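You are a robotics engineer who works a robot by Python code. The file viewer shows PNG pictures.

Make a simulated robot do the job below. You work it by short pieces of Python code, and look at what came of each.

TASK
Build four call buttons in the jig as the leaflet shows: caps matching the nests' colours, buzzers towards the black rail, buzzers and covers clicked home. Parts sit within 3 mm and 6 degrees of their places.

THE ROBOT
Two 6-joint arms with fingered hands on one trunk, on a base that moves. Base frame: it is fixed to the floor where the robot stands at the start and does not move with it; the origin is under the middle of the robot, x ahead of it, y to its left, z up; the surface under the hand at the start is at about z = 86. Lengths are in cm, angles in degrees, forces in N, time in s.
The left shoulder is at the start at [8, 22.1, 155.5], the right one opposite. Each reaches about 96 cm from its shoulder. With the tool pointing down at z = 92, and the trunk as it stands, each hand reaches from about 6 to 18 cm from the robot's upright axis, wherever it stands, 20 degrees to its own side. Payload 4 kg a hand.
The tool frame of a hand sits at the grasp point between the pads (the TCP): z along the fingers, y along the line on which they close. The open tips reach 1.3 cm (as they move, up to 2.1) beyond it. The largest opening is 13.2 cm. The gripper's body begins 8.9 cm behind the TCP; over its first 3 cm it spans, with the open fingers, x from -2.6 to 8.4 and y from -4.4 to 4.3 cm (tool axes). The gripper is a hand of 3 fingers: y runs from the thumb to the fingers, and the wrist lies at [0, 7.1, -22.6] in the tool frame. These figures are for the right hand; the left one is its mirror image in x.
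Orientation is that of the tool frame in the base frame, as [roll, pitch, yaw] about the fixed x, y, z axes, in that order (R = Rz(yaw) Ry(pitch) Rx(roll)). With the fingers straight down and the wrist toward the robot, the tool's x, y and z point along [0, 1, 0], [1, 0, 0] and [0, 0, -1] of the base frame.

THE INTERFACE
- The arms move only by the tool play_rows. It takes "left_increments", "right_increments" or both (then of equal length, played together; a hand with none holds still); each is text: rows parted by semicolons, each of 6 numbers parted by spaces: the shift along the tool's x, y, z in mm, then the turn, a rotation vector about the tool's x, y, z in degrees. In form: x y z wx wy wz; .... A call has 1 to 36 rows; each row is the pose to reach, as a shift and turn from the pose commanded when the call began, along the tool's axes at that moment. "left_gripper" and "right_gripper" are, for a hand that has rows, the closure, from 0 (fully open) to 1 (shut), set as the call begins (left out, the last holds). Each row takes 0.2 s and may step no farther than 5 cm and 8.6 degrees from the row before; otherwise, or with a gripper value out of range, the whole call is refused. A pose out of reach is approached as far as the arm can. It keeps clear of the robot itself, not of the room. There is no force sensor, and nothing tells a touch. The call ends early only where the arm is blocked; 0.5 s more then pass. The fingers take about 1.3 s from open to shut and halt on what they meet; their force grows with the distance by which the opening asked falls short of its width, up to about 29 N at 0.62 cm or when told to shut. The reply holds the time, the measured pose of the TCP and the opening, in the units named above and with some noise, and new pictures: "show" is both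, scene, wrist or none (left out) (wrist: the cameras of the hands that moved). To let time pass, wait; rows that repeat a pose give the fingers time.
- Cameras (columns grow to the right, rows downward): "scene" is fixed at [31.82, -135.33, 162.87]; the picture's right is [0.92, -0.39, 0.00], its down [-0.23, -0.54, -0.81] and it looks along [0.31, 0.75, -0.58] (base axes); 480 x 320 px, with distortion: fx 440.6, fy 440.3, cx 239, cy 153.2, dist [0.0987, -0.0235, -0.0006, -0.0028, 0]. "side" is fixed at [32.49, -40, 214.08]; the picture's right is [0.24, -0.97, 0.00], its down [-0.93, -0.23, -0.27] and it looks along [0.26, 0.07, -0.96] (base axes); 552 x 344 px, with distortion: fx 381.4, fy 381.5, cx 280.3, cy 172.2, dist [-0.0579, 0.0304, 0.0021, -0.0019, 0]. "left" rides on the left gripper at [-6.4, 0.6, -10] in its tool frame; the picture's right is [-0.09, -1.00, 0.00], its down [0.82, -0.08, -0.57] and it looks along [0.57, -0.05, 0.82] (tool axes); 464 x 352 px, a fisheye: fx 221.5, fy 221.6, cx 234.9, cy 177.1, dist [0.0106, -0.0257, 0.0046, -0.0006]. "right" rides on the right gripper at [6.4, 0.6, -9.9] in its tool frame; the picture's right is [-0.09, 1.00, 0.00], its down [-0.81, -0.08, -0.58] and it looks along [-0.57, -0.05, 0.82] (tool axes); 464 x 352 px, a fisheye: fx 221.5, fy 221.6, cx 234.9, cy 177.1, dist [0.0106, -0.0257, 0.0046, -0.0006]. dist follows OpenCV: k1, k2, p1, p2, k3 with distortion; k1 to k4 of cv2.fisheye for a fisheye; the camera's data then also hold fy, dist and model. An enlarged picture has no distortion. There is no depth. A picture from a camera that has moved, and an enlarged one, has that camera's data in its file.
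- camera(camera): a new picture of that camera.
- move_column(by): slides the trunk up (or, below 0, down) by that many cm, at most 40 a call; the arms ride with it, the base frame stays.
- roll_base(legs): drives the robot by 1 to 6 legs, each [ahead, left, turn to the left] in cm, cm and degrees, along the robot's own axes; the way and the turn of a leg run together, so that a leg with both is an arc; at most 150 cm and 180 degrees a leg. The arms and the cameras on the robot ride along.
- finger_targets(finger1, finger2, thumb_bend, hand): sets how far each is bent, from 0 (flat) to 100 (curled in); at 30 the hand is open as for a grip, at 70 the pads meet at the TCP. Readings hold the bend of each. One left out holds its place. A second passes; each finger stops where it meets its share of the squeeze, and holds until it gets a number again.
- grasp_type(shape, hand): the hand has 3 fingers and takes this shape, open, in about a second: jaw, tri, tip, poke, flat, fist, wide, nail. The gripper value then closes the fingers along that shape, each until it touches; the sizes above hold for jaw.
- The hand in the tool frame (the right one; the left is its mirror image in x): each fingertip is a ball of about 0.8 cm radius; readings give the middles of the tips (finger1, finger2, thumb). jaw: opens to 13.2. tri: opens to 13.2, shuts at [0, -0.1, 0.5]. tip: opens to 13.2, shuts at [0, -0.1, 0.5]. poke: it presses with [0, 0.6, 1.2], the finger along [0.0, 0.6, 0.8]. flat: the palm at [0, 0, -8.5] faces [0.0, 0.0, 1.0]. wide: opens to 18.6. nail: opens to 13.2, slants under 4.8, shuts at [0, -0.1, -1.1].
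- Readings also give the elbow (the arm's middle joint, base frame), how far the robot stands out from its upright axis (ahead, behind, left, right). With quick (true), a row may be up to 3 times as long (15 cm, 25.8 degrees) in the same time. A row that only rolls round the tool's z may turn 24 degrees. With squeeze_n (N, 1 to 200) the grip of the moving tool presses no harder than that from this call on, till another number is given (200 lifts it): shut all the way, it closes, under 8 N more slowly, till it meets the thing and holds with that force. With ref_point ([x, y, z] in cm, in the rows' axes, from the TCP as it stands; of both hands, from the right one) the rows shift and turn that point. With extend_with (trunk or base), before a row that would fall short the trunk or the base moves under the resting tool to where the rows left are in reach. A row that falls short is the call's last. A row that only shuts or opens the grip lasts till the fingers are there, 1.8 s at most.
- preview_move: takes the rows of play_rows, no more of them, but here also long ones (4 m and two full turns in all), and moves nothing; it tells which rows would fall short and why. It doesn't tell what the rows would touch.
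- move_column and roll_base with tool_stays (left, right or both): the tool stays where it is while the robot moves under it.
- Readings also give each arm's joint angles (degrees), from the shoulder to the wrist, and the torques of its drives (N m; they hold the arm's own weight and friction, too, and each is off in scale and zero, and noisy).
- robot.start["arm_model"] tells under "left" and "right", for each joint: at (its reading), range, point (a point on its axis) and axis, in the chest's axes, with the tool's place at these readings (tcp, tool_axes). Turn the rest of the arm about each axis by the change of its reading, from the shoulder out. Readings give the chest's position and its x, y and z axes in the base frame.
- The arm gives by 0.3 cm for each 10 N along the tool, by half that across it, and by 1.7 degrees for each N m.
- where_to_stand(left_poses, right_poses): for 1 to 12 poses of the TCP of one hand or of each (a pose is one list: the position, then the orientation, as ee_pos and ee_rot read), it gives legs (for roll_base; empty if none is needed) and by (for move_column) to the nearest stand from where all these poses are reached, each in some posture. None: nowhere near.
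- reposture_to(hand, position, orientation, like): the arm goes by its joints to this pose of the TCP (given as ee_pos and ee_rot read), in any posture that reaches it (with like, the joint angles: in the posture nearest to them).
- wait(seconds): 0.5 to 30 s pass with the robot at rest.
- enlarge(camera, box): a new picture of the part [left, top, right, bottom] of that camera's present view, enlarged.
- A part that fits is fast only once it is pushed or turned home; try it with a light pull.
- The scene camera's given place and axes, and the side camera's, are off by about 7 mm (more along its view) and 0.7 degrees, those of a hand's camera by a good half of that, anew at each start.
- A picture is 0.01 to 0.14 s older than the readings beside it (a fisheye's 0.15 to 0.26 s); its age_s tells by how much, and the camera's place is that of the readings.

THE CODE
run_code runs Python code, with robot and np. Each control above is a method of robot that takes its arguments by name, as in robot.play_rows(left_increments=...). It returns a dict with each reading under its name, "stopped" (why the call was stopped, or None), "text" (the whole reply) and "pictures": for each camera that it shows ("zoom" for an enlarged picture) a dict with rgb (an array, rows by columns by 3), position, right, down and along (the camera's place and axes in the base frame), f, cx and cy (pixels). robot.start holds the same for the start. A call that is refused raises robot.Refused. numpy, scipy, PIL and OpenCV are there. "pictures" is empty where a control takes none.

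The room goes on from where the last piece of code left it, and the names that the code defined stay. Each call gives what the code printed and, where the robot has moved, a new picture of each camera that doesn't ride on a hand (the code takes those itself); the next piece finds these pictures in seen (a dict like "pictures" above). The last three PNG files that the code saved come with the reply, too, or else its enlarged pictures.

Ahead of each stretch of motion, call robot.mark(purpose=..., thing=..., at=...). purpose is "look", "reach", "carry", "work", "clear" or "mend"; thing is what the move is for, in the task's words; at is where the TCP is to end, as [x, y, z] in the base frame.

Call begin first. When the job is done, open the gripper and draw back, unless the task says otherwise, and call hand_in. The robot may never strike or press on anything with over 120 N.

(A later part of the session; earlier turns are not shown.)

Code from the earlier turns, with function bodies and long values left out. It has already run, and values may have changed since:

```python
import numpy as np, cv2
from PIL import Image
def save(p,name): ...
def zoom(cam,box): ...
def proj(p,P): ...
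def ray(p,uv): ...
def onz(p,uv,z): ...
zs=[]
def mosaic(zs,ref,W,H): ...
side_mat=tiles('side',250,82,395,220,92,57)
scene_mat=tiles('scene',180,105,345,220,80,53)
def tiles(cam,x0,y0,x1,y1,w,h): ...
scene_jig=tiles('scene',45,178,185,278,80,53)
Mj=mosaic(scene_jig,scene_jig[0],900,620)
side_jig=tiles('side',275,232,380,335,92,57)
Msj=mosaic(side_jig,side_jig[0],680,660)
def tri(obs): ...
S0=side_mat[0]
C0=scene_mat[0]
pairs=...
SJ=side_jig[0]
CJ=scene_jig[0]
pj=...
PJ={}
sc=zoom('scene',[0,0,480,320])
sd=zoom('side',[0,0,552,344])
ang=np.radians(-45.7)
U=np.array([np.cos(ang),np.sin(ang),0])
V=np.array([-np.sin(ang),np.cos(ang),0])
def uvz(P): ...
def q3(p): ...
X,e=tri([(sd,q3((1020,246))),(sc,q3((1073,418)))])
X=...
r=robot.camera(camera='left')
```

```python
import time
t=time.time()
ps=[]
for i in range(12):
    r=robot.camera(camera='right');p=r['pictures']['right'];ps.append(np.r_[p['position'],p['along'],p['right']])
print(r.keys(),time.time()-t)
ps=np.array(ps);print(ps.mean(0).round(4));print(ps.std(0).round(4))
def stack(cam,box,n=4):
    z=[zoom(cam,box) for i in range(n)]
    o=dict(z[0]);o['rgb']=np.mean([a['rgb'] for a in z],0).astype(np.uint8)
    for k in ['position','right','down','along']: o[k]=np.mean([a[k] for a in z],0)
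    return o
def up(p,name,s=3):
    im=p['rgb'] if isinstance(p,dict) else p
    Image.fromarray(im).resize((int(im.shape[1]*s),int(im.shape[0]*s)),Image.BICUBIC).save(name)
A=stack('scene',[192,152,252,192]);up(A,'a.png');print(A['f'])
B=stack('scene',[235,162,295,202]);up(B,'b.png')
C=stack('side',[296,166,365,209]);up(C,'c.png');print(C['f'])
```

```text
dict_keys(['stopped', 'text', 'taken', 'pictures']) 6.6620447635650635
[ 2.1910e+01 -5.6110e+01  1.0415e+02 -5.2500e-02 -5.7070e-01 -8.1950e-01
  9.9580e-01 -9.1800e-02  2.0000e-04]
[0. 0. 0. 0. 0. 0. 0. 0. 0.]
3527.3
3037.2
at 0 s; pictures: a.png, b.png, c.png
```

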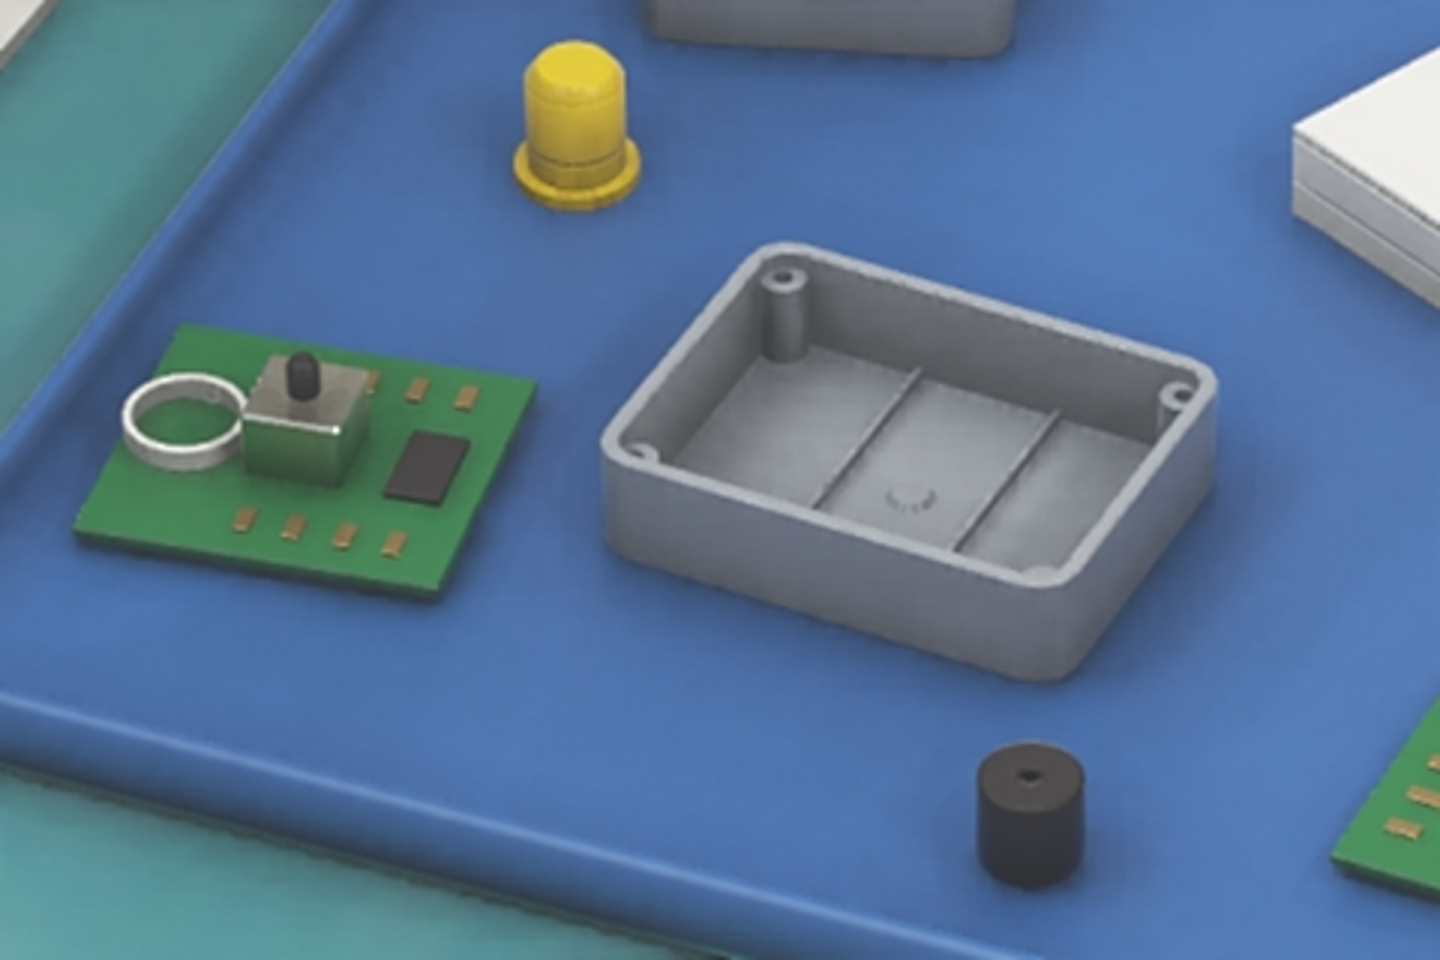

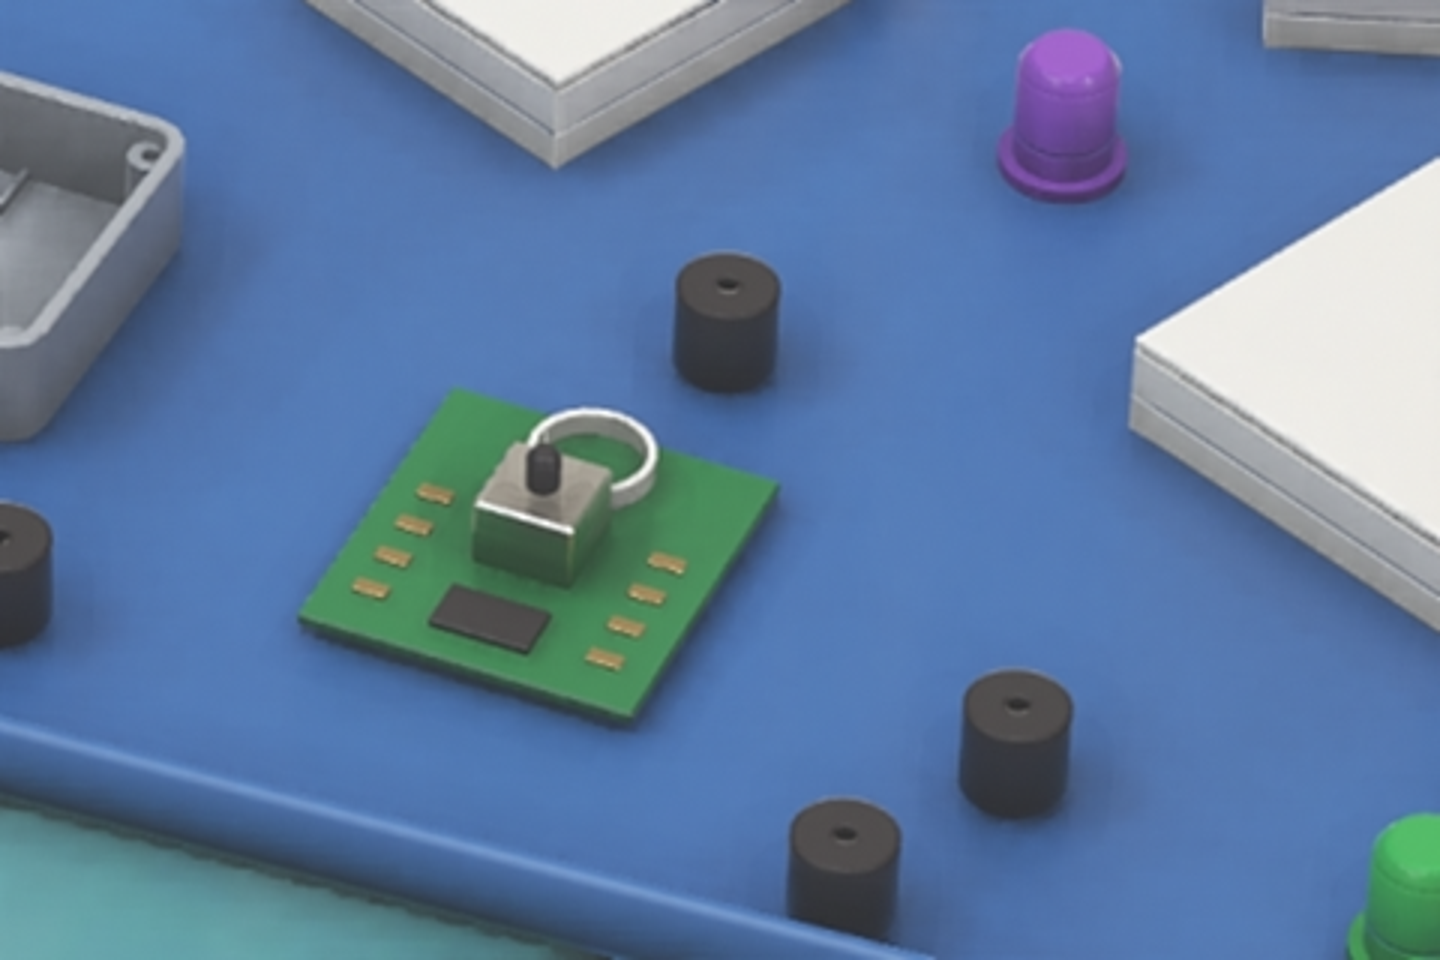

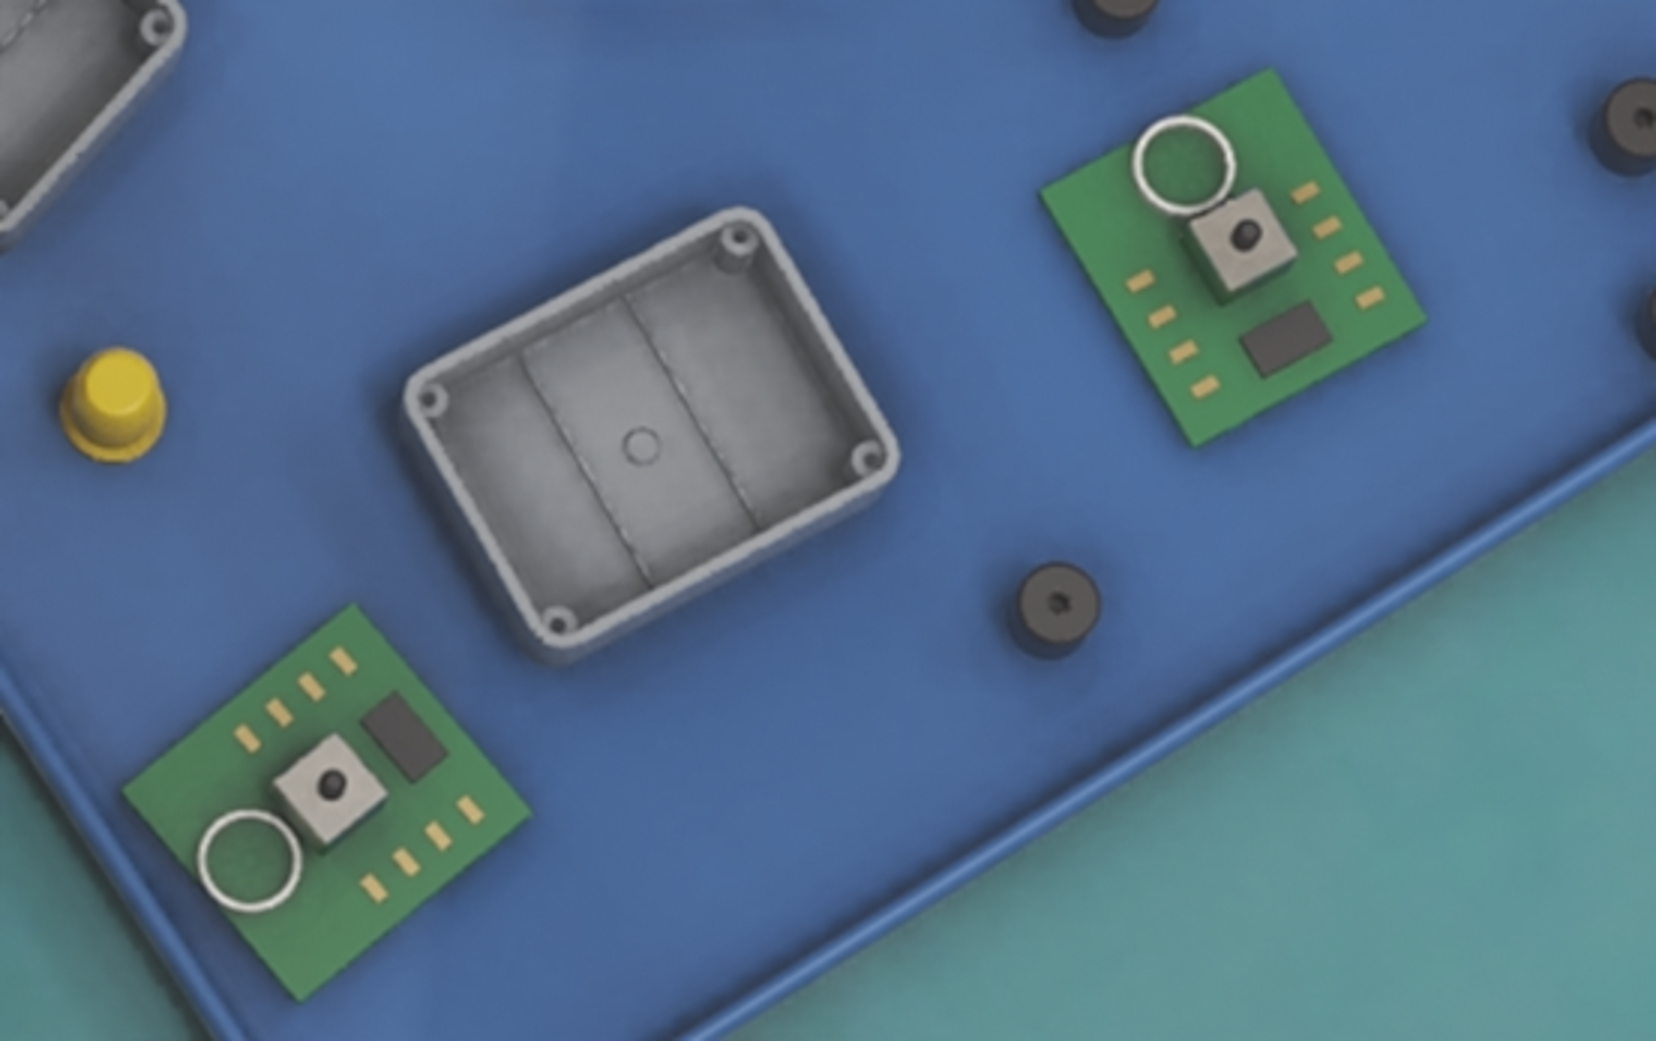

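```python
pp={'b1':((181,323),(122,790)),'b2':((538,379),(354,602)),'b3':((438,591),(533,815)),'b4':((75,530),(300,1001)),
's1':((270,354),(274,782)),'s2':((372,370),(334,733)),'s3':((336,430),(387,794)),'s4':((243,415),(327,843)),
'stem':((304,358),(334,783)),'ring':((186,412),(250,860)),
'p1':((784,277),(429,399)),'p2':((1180,395),(739,238)),'p3':((1040,575),(870,459)),'p4':((638,455),(559,624)),'floor':((910,494),(641,446)),
'buz':((1030,776),(1059,603)),'cap':((576,65),(120,381)),'flange':((577,163),(113,409))}
Q={}
for k,(a,b) in pp.items():
    X,e=tri([(A,q3(a)),(C,q3(b))]);Q[k]=X;print(k,X.round(2),np.round(e,2))
n=np.linalg.norm
print('board',n(Q['b1']-Q['b2']),n(Q['b2']-Q['b3']),n(Q['b3']-Q['b4']),n(Q['b4']-Q['b1']))
print('sw',n(Q['s1']-Q['s2']),n(Q['s2']-Q['s3']))
print('posts',n(Q['p1']-Q['p2']),n(Q['p2']-Q['p3']))
cb=(Q['b1']+Q['b2']+Q['b3']+Q['b4'])/4;print('ring off',Q['ring']-cb,n((Q['ring']-cb)[:2]),'stem',Q['stem']-cb)
sC=n(Q['buz']-C['position'])/C['f']/3;sA=n(Q['buz']-A['position'])/A['f']/3
print(sC,sA,'buz dia',107*sA,83*sC,'cap',101*sA,'flange',127*sA,'ring out',105*sC,'ring in',90*sC,'stem',35*sA)
print(np.degrees(np.arcsin(ray(A,q3((1030,776)))[0,2])))
```

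```text
b1 [ 59.48 -40.47  87.97] [0.09 0.09]
b2 [ 62.95 -43.04  87.93] [0.11 0.11]
b3 [ 60.59 -46.18  87.84] [0.11 0.11]
b4 [ 57.17 -43.58  87.88] [0.08 0.08]
s1 [ 59.92 -42.5   88.82] [0.09 0.09]
s2 [ 60.88 -43.17  88.76] [0.14 0.14]
s3 [ 60.16 -44.08  88.77] [0.1 0.1]
s4 [ 59.27 -43.42  88.79] [0.1 0.1]
stem [ 60.05 -43.31  89.29] [0.12 0.12]
ring [ 58.89 -42.44  88.24] [0.1 0.1]
p1 [ 65.88 -43.4   88.8 ] [0.12 0.12]
p2 [ 69.28 -47.16  88.74] [0.11 0.11]
p3 [ 66.54 -49.64  88.79] [0.1 0.1]
p4 [ 63.14 -45.89  88.81] [0.11 0.11]
floor [ 66.21 -46.51  87.76] [0.1 0.1]
buz [ 65.18 -52.67  88.64] [0.1 0.1]
cap [ 64.94 -39.09  89.23] [0.1 0.1]
flange [ 64.9  -39.08  87.79] [0.11 0.11]
board 4.319692500226785 3.9255757395481794 4.297587386220628 3.8771619890885005
sw 1.164542351640425 1.155131642127036
posts 5.071889588443988 3.694715422725702
ring off [-1.15829397  0.8754219   0.33804478] 1.4518982095918256 stem [-0.00244864  0.00198772  1.38509331]
0.014294850008936532 0.010962139879267077 buz dia 1.1729489670815771 1.1864725507417322 cap 1.1071761278059749 flange 1.3921917646669189 ring out 1.5009592509383358 ring in 1.286536500804288 stem 0.3836748957743477
-39.769867540247816
at 0 s; pictures: none, as the robot has not moved
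```

```python
F1=stack('scene',[50,195,110,250]);up(F1,'a.png',2.5)
F2=stack('scene',[35,25,115,85]);up(F2,'b.png',2.5)
F3=stack('right',[280,100,420,230]);up(F3,'c.png',2.5)
```

```text
at 0 s; pictures: a.png, b.png, c.png
```

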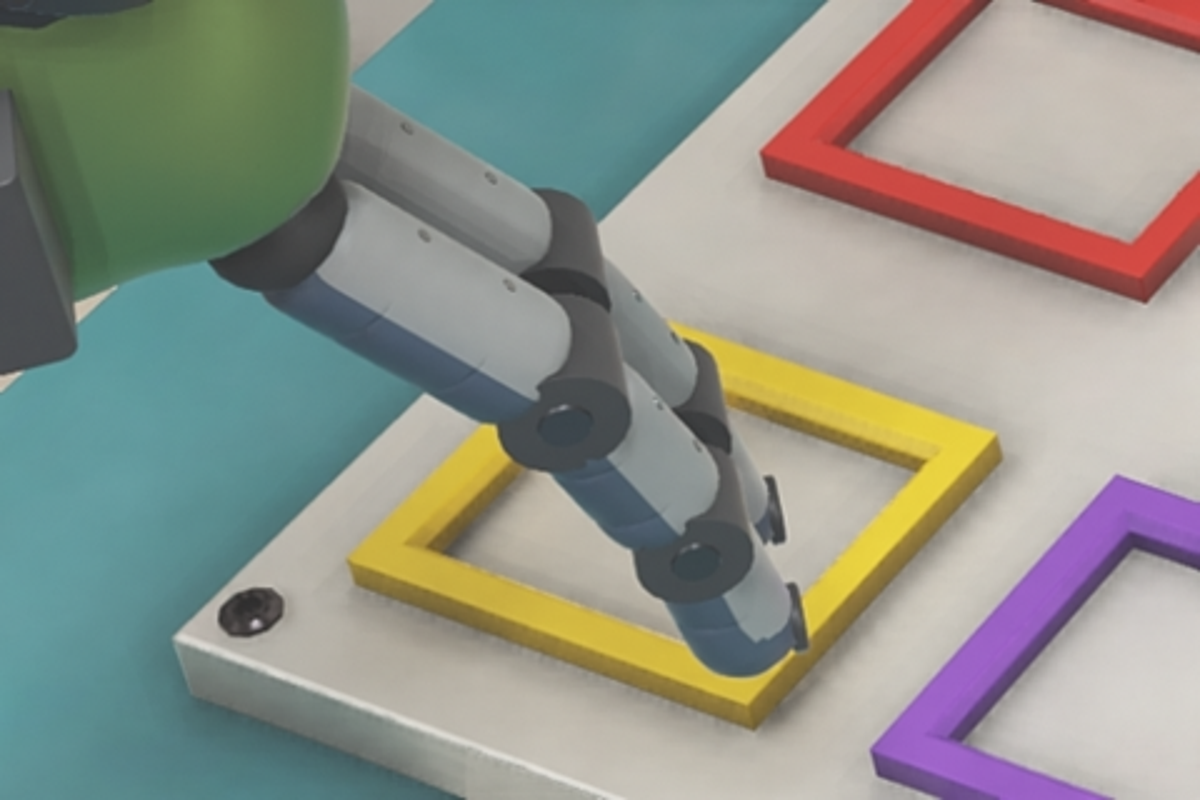

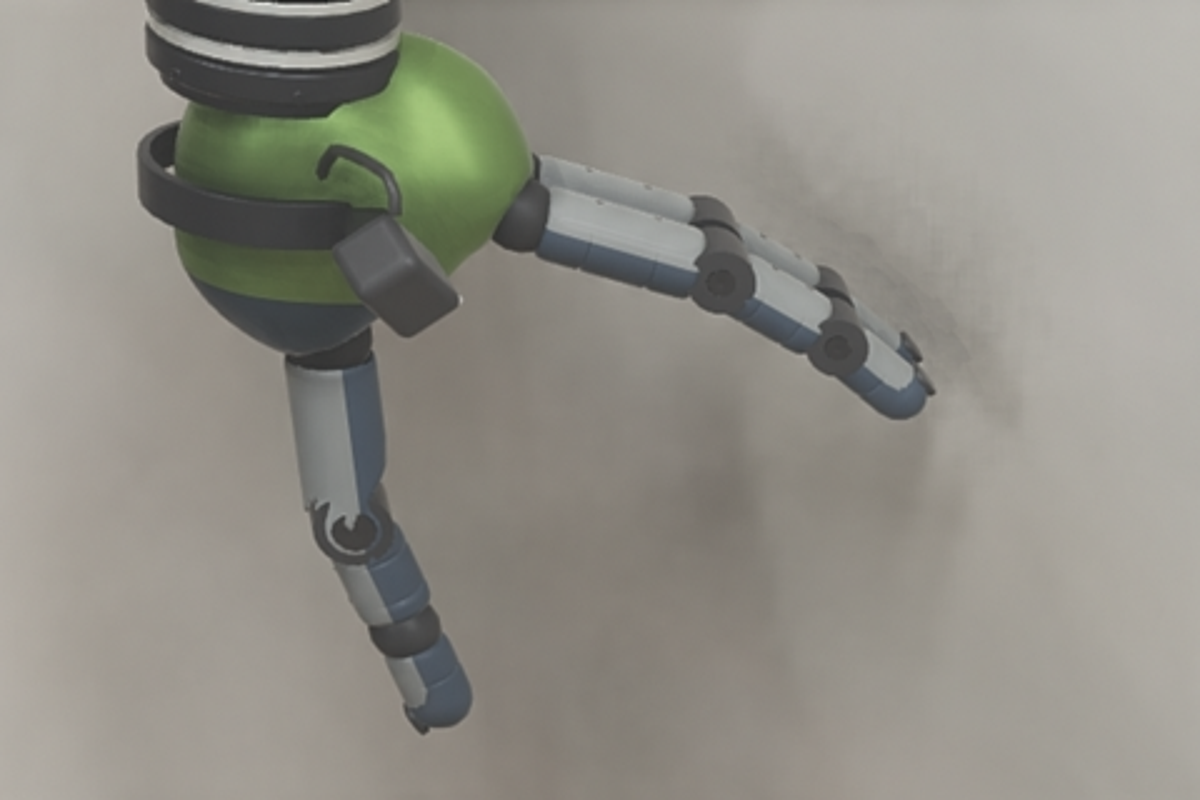

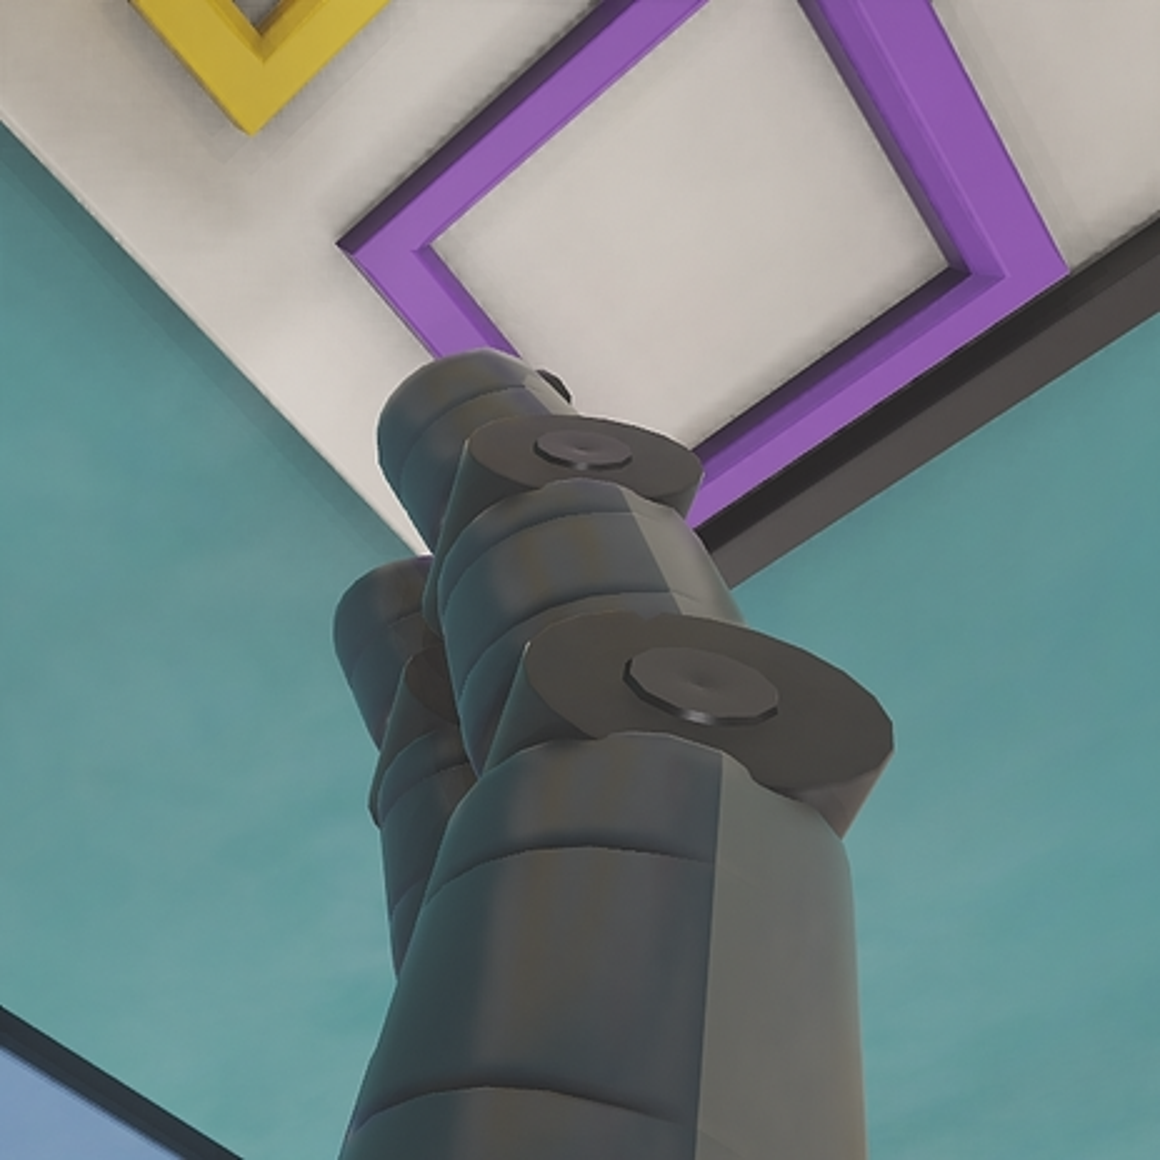

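```python
def zt(X): # tray floor in the raw camera frame
    return 87.6
def P2(uv,h): return onz(S0,uv,87.45+h)[0]
parts={}
def rect(name,c,h):
    X=np.array([P2(p,h) for p in c]);ce=X.mean(0);d=(X[1]-X[0]+X[2]-X[3])/2;e=(X[2]-X[1]+X[3]-X[0])/2
    if n(e)>n(d): d,e=e,d
    parts[name]=(ce,np.degrees(np.arctan2(d[1],d[0])));print(name,ce.round(1),uvz(ce).round(1),'yaw',round(parts[name][1],1),round(n(d),2),round(n(e),2))
rect('base1',[(384,606),(461,565),(491,620),(415,659)],1.3)
rect('base2',[(206,503),(250,458),(314,511),(271,557)],1.3)
rect('base3',[(118,350),(170,319),(214,386),(162,417)],1.3)
rect('base4',[(428,125),(488,119),(504,194),(443,201)],1.3)
rect('cov1',[(179,227),(283,202),(305,277),(201,302)],1.2)
rect('cov2',[(449,287),(504,228),(588,293),(533,353)],1.2)
rect('cov3',[(388,390),(473,383),(487,487),(400,494)],1.2)
rect('cov4',[(602,368),(711,360),(724,441),(613,450)],1.2)
for k,(c,r_) in {'brd1':((357,701),(337,719)),'brd2':((585,565),(571,546)),'brd3':((347,327),(324,339)),'brd4':((366,214),(384,206))}.items():
    a=P2(c,1.1);b=P2(r_,0.5);d=b-a;parts[k]=(a,np.degrees(np.arctan2(d[1],d[0])));print(k,a.round(1),uvz(a).round(1),round(parts[k][1]))
for k,c in {'bz1':(555,499),'bz2':(685,534),'bz3':(697,581),'bz4':(539,655)}.items():
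    a=P2(c,1.1);parts[k]=(a,0);print(k,a.round(1),uvz(a).round(1))
for k,c in {'red':(275,389),'yellow':(304,601),'purple':(542,408),'green':(764,505)}.items():
    a=P2(c,1.6);parts[k]=(a,0);print(k,a.round(1),uvz(a).round(1))
for p in [(35,302),(495,35),(843,508),(370,810)]: print('tray',uvz(P2(p,0.6)).round(1))
for z in [20,25,30,35]:
    print(z,[onz(sd,q3(p),z)[0][:2].round(1) for p in [(378,1035),(420,880),(560,815),(650,842),(716,930),(704,985)]])
Lz=zoom('left',[330,0,464,352]);up(Lz,'a.png',2)
Lz=zoom('left',[360,150,464,352]);up(Lz,'b.png',2)
Rz=zoom('right',[0,0,200,352]);up(Rz,'c.png',2)
```

```text
base1 [ 66.1 -46.6  88.8] [79.5 14.8 88.8] yaw -48.0 4.99 3.55
base2 [ 69.7 -35.3  88.8] [74.  25.2 88.8] yaw -117.0 4.87 3.71
base3 [ 76.6 -28.   88.8] [73.5 35.3 88.8] yaw -134.1 4.89 3.59
base4 [ 93.8 -42.2  88.8] [95.7 37.7 88.8] yaw -157.1 4.99 3.67
cov1 [ 84.8 -30.6  88.6] [81.1 39.3 88.6] yaw -61.4 6.39 4.96
cov2 [ 86.4 -47.   88.6] [94.  29.1 88.6] yaw -116.7 6.34 5.07
cov3 [ 76.3 -44.3  88.7] [85.  23.7 88.7] yaw -160.8 6.36 5.02
cov4 [ 81.5 -56.6  88.6] [97.4 18.8 88.6] yaw -71.2 6.45 5.03
brd1 [ 60.  -43.3  88.5] [72.9 12.7 88.5] 144
brd2 [ 70.9 -54.1  88.6] [88.3 13.  88.6] 40
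brd3 [ 81.7 -37.7  88.6] [84.  32.2 88.6] 126
brd4 [ 89.  -37.2  88.6] [88.8 37.8 88.6] -41
bz1 [ 74.4 -51.7  88.6] [88.9 17.1 88.6]
bz2 [ 74.1 -59.3  88.6] [94.2 11.6 88.6]
bz3 [ 71.5 -60.5  88.6] [93.3  9.  88.6]
bz4 [ 65.1 -52.6  88.6] [83.2  9.8 88.6]
red [ 76.8 -34.5  89. ] [78.3 30.8 89. ]
yellow [ 64.8 -39.   89. ] [73.2 19.1 89. ]
purple [ 79.4 -49.8  89. ] [91.1 22.1 89. ]
green [ 76.8 -63.3  89. ] [98.9 10.7 89. ]
tray [69. 43. 88.]
tray [101.9  44.1  88. ]
tray [103.1   8.4  88. ]
tray [70.4  7.2 88. ]
20 [array([-15.5,  24.1]), array([ 8.5, 25.6]), array([24.2,  6.3]), array([23.7, -9.7]), array([ 13. , -24.3]), array([  4.4, -24.7])]
25 [array([-14.3,  22.4]), array([ 9.2, 24. ]), array([24.4,  5.1]), array([ 23.9, -10.5]), array([ 13.5, -24.7]), array([  5.2, -25.1])]
30 [array([-13.1,  20.8]), array([ 9.8, 22.3]), array([24.6,  3.9]), array([ 24.2, -11.3]), array([ 14. , -25.1]), array([  5.9, -25.5])]
35 [array([-11.8,  19.1]), array([10.4, 20.6]), array([24.8,  2.7]), array([ 24.4, -12.1]), array([ 14.5, -25.5]), array([  6.6, -25.8])]
at 0 s; pictures: a.png, b.png, c.png
```

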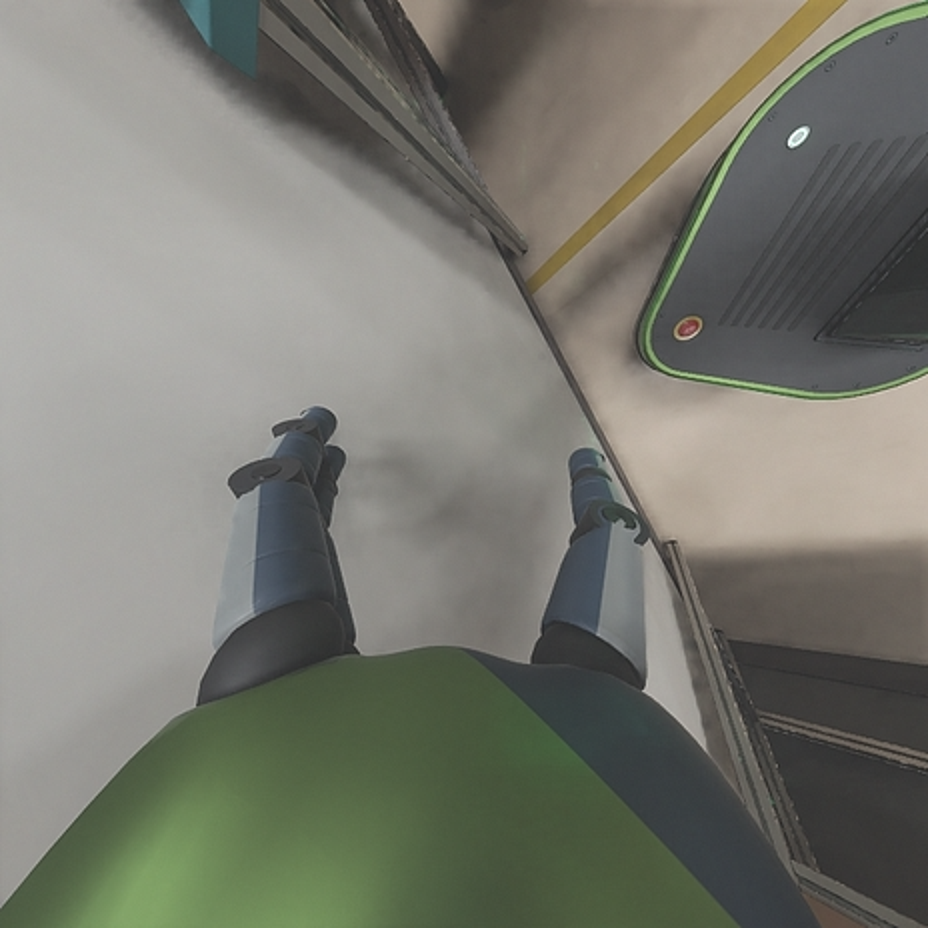

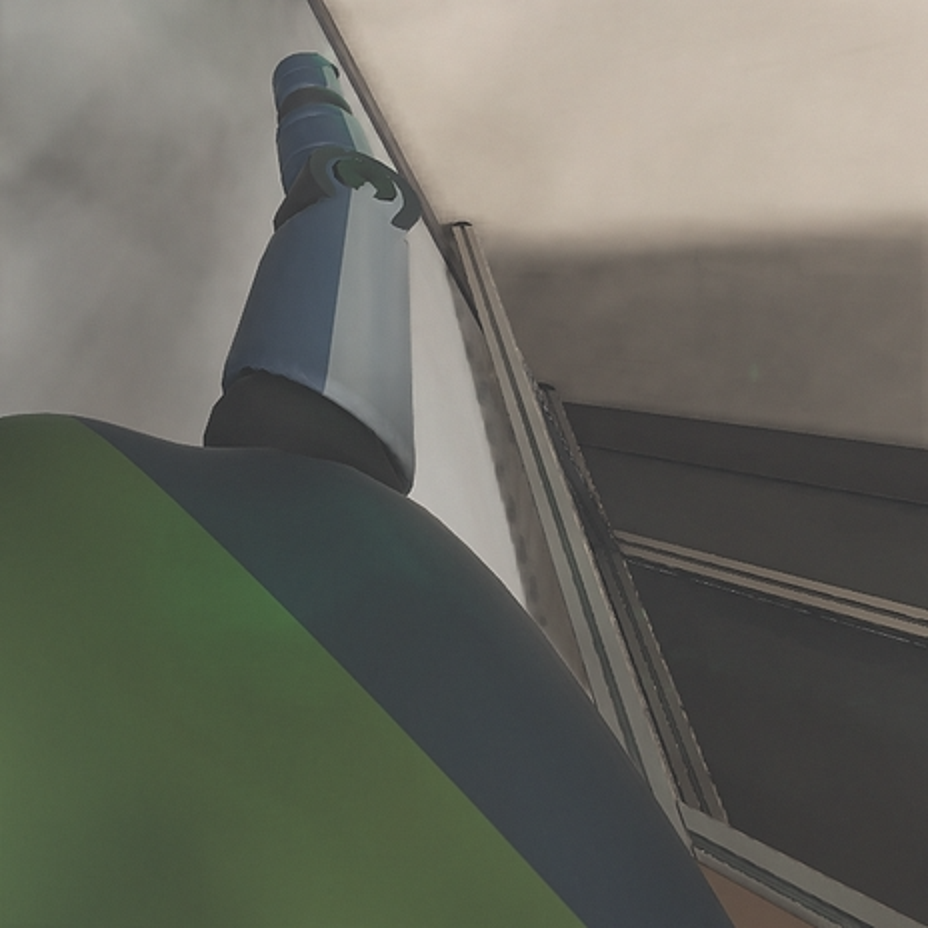

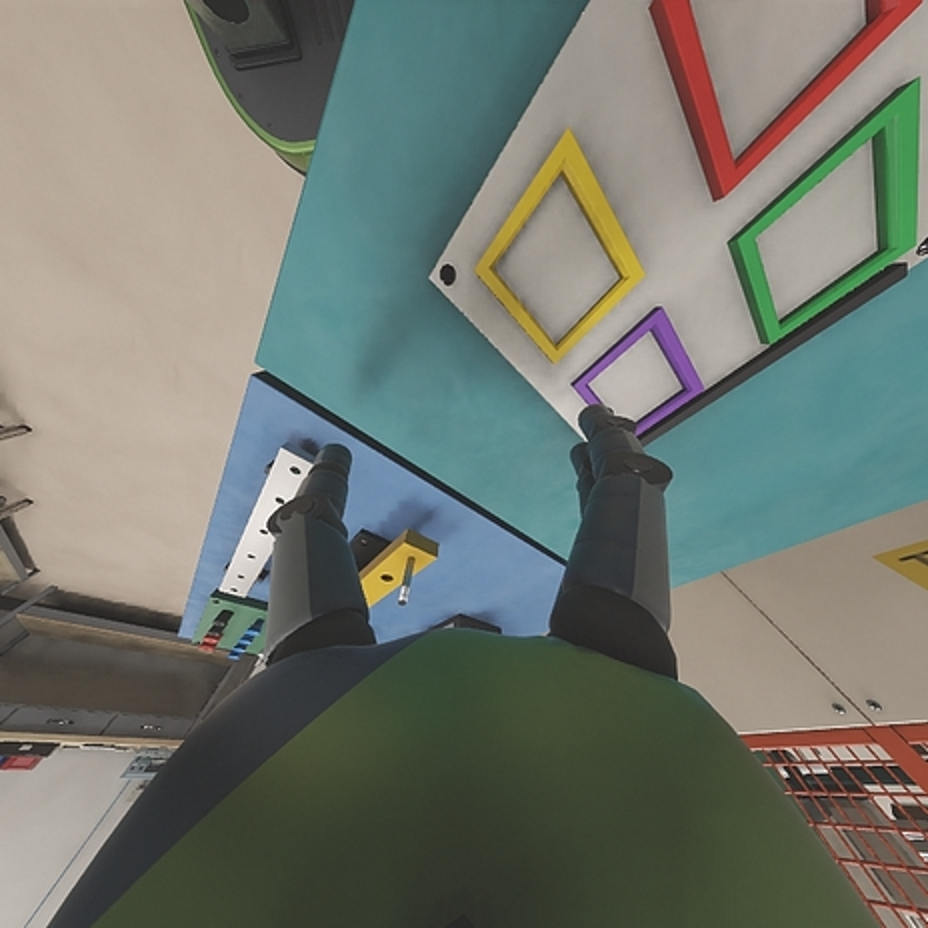

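```python
from scipy.spatial.transform import Rotation as Rot
AM=robot.start['arm_model']
def rotax(a,deg):
    a=np.array(a,float);return Rot.from_rotvec(a/n(a)*np.radians(deg)).as_matrix()
def Rz(d): 
    c,s=np.cos(np.radians(d)),np.sin(np.radians(d));return np.array([[c,-s,0],[s,c,0],[0,0,1]])
def fk(q,hand='right'):
    m=AM[hand];R=np.eye(3);t=np.zeros(3);pts=[];axs=[]
    for i in range(7):
        p=np.array(m['point'][i]);pts.append(R@p+t);axs.append(R@np.array(m['axis'][i]))
        if i==2: continue
        Ri=rotax(m['axis'][i],q[i]-m['at'][i]);t=t+R@(p-Ri@p);R=R@Ri
    return R@np.array(m['tcp'])+t,R@np.array(m['tool_axes']).T,np.array(pts),np.array(axs)
for h in ['right','left']:
  p,R,pts,axs=fk([0,0,0,0,0,0,0],h);print(p.round(2));print(R.round(3));print(pts.round(2));print(axs.round(3))
  print('wrist in tool',(R.T@(pts[5]-p)).round(2),(R.T@axs[6]).round(3))
for j4 in [2,10,20,30,40,60]:
    p,R,pts,axs=fk([0,0,0,j4,0,0,0]);print(j4,n(pts[5]-pts[1]).round(1))
```

```text
[ 17.03 -22.04 -93.48]
[[-0.     0.765  0.644]
 [ 1.     0.001 -0.001]
 [-0.001  0.644 -0.765]]
[[ 7.840e+00 -2.193e+01  1.040e+01]
 [ 7.850e+00 -2.194e+01  4.000e-02]
 [ 7.870e+00 -2.195e+01 -1.121e+01]
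 [ 1.168e+01 -2.197e+01 -3.746e+01]
 [ 7.900e+00 -2.199e+01 -4.840e+01]
 [ 7.920e+00 -2.201e+01 -7.167e+01]
 [ 7.920e+00 -2.202e+01 -7.867e+01]]
[[ 0.001 -0.001 -1.   ]
 [ 0.    -1.     0.001]
 [ 0.     0.     0.   ]
 [ 0.    -1.     0.001]
 [ 0.001 -0.001 -1.   ]
 [ 0.    -1.     0.001]
 [ 0.001 -0.001 -1.   ]]
wrist in tool [ 1.000e-02  7.070e+00 -2.255e+01] [ 0.    -0.643  0.766]
[ 17.02  22.14 -93.52]
[[-0.     0.765  0.644]
 [ 1.     0.001 -0.001]
 [-0.001  0.644 -0.765]]
[[  7.84  22.24  10.36]
 [  7.85  22.23   0.  ]
 [  7.86  22.22 -11.25]
 [ 11.68  22.2  -37.5 ]
 [  7.9   22.18 -48.45]
 [  7.92  22.16 -71.71]
 [  7.92  22.16 -78.7 ]]
[[-0.001  0.001  1.   ]
 [ 0.    -1.     0.001]
 [ 0.     0.     0.   ]
 [ 0.    -1.     0.001]
 [-0.001  0.001  1.   ]
 [ 0.    -1.     0.001]
 [-0.001  0.001  1.   ]]
wrist in tool [ -0.     7.07 -22.56] [-0.     0.643 -0.766]
2 71.8
10 72.1
20 71.9
30 71.2
40 70.0
60 65.9
at 0 s; pictures: none, as the robot has not moved
```

```python
def Ry(d): 
    c,s=np.cos(np.radians(d)),np.sin(np.radians(d));return np.array([[c,0,s],[0,1,0],[-s,0,c]])
SH=np.array([7.85,-21.94,0.04]);E0=np.array([3.83,-37.5]);F0=np.array([-3.76,-34.21])
L1=n(E0);L2=n(F0);a1=np.degrees(np.arctan2(E0[0],-E0[1]));a2=np.degrees(np.arctan2(F0[0],-F0[1]))
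R0=np.array([[0,0.766,0.643],[1,0,0],[0,0.643,-0.766]])
WT=np.array([0,7.07,-22.55])
LIM=np.array(AM['right']['range'])
def wrap(a): return (a+180)%360-180
def ik(P,R,st):
    # st=(x,y,heading,chest z); returns list of (q, shoulder, elbow, wrist)
    Rb=Rz(st[2]);o=np.array([st[0],st[1],st[3]])
    W=P+R@WT;w=Rb.T@(W-o)-SH;Rc=Rb.T@R
    az=np.degrees(np.arctan2(w[1],w[0]));r=np.hypot(w[0],w[1]);d=n(w)
    if d>L1+L2-1e-6: return []
    g=np.degrees(np.arccos((d*d-L1*L1-L2*L2)/(2*L1*L2)))
    th=np.degrees(np.arctan2(r,-w[2]));b=np.degrees(np.arctan2(L2*np.sin(np.radians(g)),L1+L2*np.cos(np.radians(g))))
    j2=th-b-a1;j4=g+a1-a2;j1=-az
    Ra=Rz(az)@Ry(-(j2+j4));Mw=Ra.T@Rc@R0.T
    out=[]
    E=o+Rb@(SH+Rz(az)@Ry(-j2)@np.array([E0[0],0,E0[1]]))
    for s in (1,-1):
        be=s*np.degrees(np.arccos(np.clip(Mw[2,2],-1,1)))
        al=np.degrees(np.arctan2(s*Mw[1,2],s*Mw[0,2]));ga=np.degrees(np.arctan2(s*Mw[2,1],-s*Mw[2,0]))
        q=np.array([j1,j2,0,j4,-al,-be,-ga])
        out.append((q,o+Rb@SH,E,W))
    return out
def margin(q): 
    i=[0,1,3,4,5,6];return np.min(np.minimum(q[i]-LIM[i,0],LIM[i,1]-q[i]))
def Rdown(psi):
    # tool z down, tool y along heading psi
    y=np.array([np.cos(np.radians(psi)),np.sin(np.radians(psi)),0]);z=np.array([0,0,-1.]);return np.stack([np.cross(y,z),y,z],1)
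for s in ik(np.array([21.43,-62.46,94.11]),Rdown(0),(0,0,0,155.4)): print(s[0].round(1),s[2].round(1))
# leaflet as two planes (front sheet and struts): sample points
ZT=86.0;dz=-1.2
lp=[]
for v in np.linspace(3.3,44.5,22):
    for t in np.linspace(0,1,16):
        lp.append([47+14.8*t,v,88+25.6*t+dz])
for v in [11,37]:
    for t in np.linspace(0,1,10): lp.append([65.8-7*t,v,87.7+20*t+dz])
lp=np.array(lp);LP=lp[:,0:1]*U+lp[:,1:2]*V+lp[:,2:3]*np.array([0,0,1])
def segd(Pts,a,b):
    d=b-a;t=np.clip((Pts-a)@d/(d@d),0,1);return n(Pts-a-t[:,None]*d,axis=1).min()
def clear(P,R,sol):
    q,S,E,W=sol
    caps=[(S,E,6.5),(E,W,5.0),(W,W+1e-3,7.0),(W,P+R@np.array([0,0,-12]),5.0),(P+R@np.array([0,0,-10]),P+R@np.array([7.4,0.6,-11]),2.5),(P+R@np.array([0,4,-7]),P+R@np.array([0,3,0]),2.5),(P+R@np.array([0,-4,-7]),P+R@np.array([0,-3,0]),1.5)]
    c=min(segd(LP,a,b)-r for a,b,r in caps)
    w=min(48.0-max(a@V,b@V)-r for a,b,r in caps)
    return c,w
def best(P,psis,st,zs_=(158,152,146,140,134,128)):
    res=[]
    for psi in psis:
        R=Rdown(psi)
        for z in zs_:
            for s in ik(P,R,(st[0],st[1],st[2],z)):
                if margin(s[0])<3 or s[0][3]<25: continue
                c,w=clear(P,R,s);res.append((min(c,w),psi,z,s[0].round(0)))
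    return sorted(res,key=lambda a:-a[0])
def psis(k):
    if k[:3] in('bas','cov','brd'): return [wrap(parts[k][1]+a) for a in (0,90,180,270)]
    return list(range(-180,180,45))
def xy(u,v): return u*U+v*V
for hd in [-45.7,-20,0,20,44.3]:
  for u0,v0 in [(16,0),(16,10),(16,18)]:
    o=xy(u0,v0);st=(o[0],o[1],hd);row=[]
    for k in ['base1','base2','base3','base4','cov1','cov2','cov4','brd4','yellow','green']:
        P=parts[k][0].copy();P[2]=88;b=best(P,psis(k),st);row.append('%5.1f'%b[0][0] if b else ' none')
    print(hd,u0,v0,uvz(np.r_[o[:2],0]+Rz(hd)@SH).round(0)[:2],*row)
```

```text
[  63.    11.4    0.    80.2  -37.1 -108.3  -69.7] [ 12.9 -31.9 119.4]
[ 63.   11.4   0.   80.2 142.9 108.3 110.3] [ 12.9 -31.9 119.4]
-45.7 16 0 [ 24. -22.]   0.7  -4.2  none  none  none  none  none  none  -3.1  none
-45.7 16 10 [ 24. -12.]  -1.7  -2.0  -3.7  none  none  none  none  none  -1.8  none
-45.7 16 18 [24. -4.]   0.1  -0.6  -3.5  none  -4.3  none  none  none   0.4  none
-20 16 0 [ 33. -16.]   4.0  -0.4  -1.8  none  -1.8  none  -0.8  none  -0.4   5.6
-20 16 10 [33. -6.]   4.9   0.5  -2.3  none  -0.3  -0.7   0.7  -4.5   1.1   3.6
-20 16 18 [33.  2.]   2.4  -1.0  -0.9  -2.0   0.5  -2.5   3.9   0.3   2.2   3.2
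0 16 0 [ 37. -10.]   4.6   2.9   1.4  -3.3  -0.9   4.3   3.3   0.3   4.0   8.3
0 16 10 [37.  0.]   5.4   3.4   1.6  -1.2   3.3   4.1   7.1   3.8   0.9   5.4
0 16 18 [37.  8.]   4.0  -2.2   2.8   1.3   1.3   2.2   5.9   4.7  -1.4   5.6
20 16 0 [39. -2.]   4.6   3.4   1.8  -1.9   3.3   5.4   5.4   3.8   0.7   6.1
20 16 10 [39.  8.]  -0.5  -2.3   2.6  -0.1   0.8  -0.3  10.4   3.8  -1.7   5.0
20 16 18 [39. 16.]  -1.1  -2.5  -2.1   3.9  -0.5   6.4   7.9   4.8  -1.7   9.3
44.3 16 0 [38.  8.]   3.6  -2.2   2.8   0.7   1.2   1.4   4.7   4.2  -1.5   4.8
44.3 16 10 [38. 18.]  -0.9  -2.4  -2.2   5.0  -0.6   4.8   9.4   4.8  -1.5   6.0
44.3 16 18 [38. 26.]   4.3  -2.4  -2.9   3.4  -0.8   4.0   9.4   4.8  -1.7   5.1
at 0 s; pictures: none, as the robot has not moved
```

```python
a=zoom('side',[200,270,400,344]);up(a,'a.png',2.5);print(a['f'],a['rgb'].shape)
b=zoom('scene',[0,60,140,270]);up(b,'b.png',2.5);print(b['f'])
c=zoom('side',[0,170,130,344]);up(c,'c.png',2.5);print(c['f'])
p,R,pts,axs=fk(robot.start['right_joint angles']);W=pts+np.array([0,0,155.4])
print(proj(a,W)*2.5,n(W-a['position'],axis=1));print(proj(b,W)*2.5,n(W-b['position'],axis=1))
print(onz(robot.camera(camera='left')['pictures']['left'],(0,0),0) if 0 else '')
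La=zoom('left',[330,0,464,352]);print(uvz(onz(La,(522/2,252/2),0)),uvz(onz(La,(535/2,290/2),0)))
```

```text
1039.2 (347, 552, 3)
678.5
744.3
[[-931.37653865 1637.45090057]
 [-641.92509481 1388.68064969]
 [-346.40376538 1189.51239485]
 [ 165.05145508  893.57219662]
 [ 491.63070558  797.61176333]
 [1138.42572359  642.5732204 ]
 [1083.88508268  754.63322978]] [ 57.14110429  66.1206686   75.33273799  97.09343742  99.21415442
  99.87234247 105.3733098 ]
[[-515.23930475 -946.10244406]
 [-405.61788628 -675.20155842]
 [-289.9184244  -421.76183258]
 [ -43.76431883   71.45026837]
 [  68.28357795  186.19803774]
 [ 300.30276527  330.3599306 ]
 [ 228.51193303  441.62062389]] [115.94475107 116.13379327 115.29722034 114.01071378 105.78585825
  86.4252662   89.68268264]

[[49.62817912 45.64620822  0.        ]] [[36.87680971 47.37029504  0.        ]]
at 0 s; pictures: a.png, b.png, c.png
```

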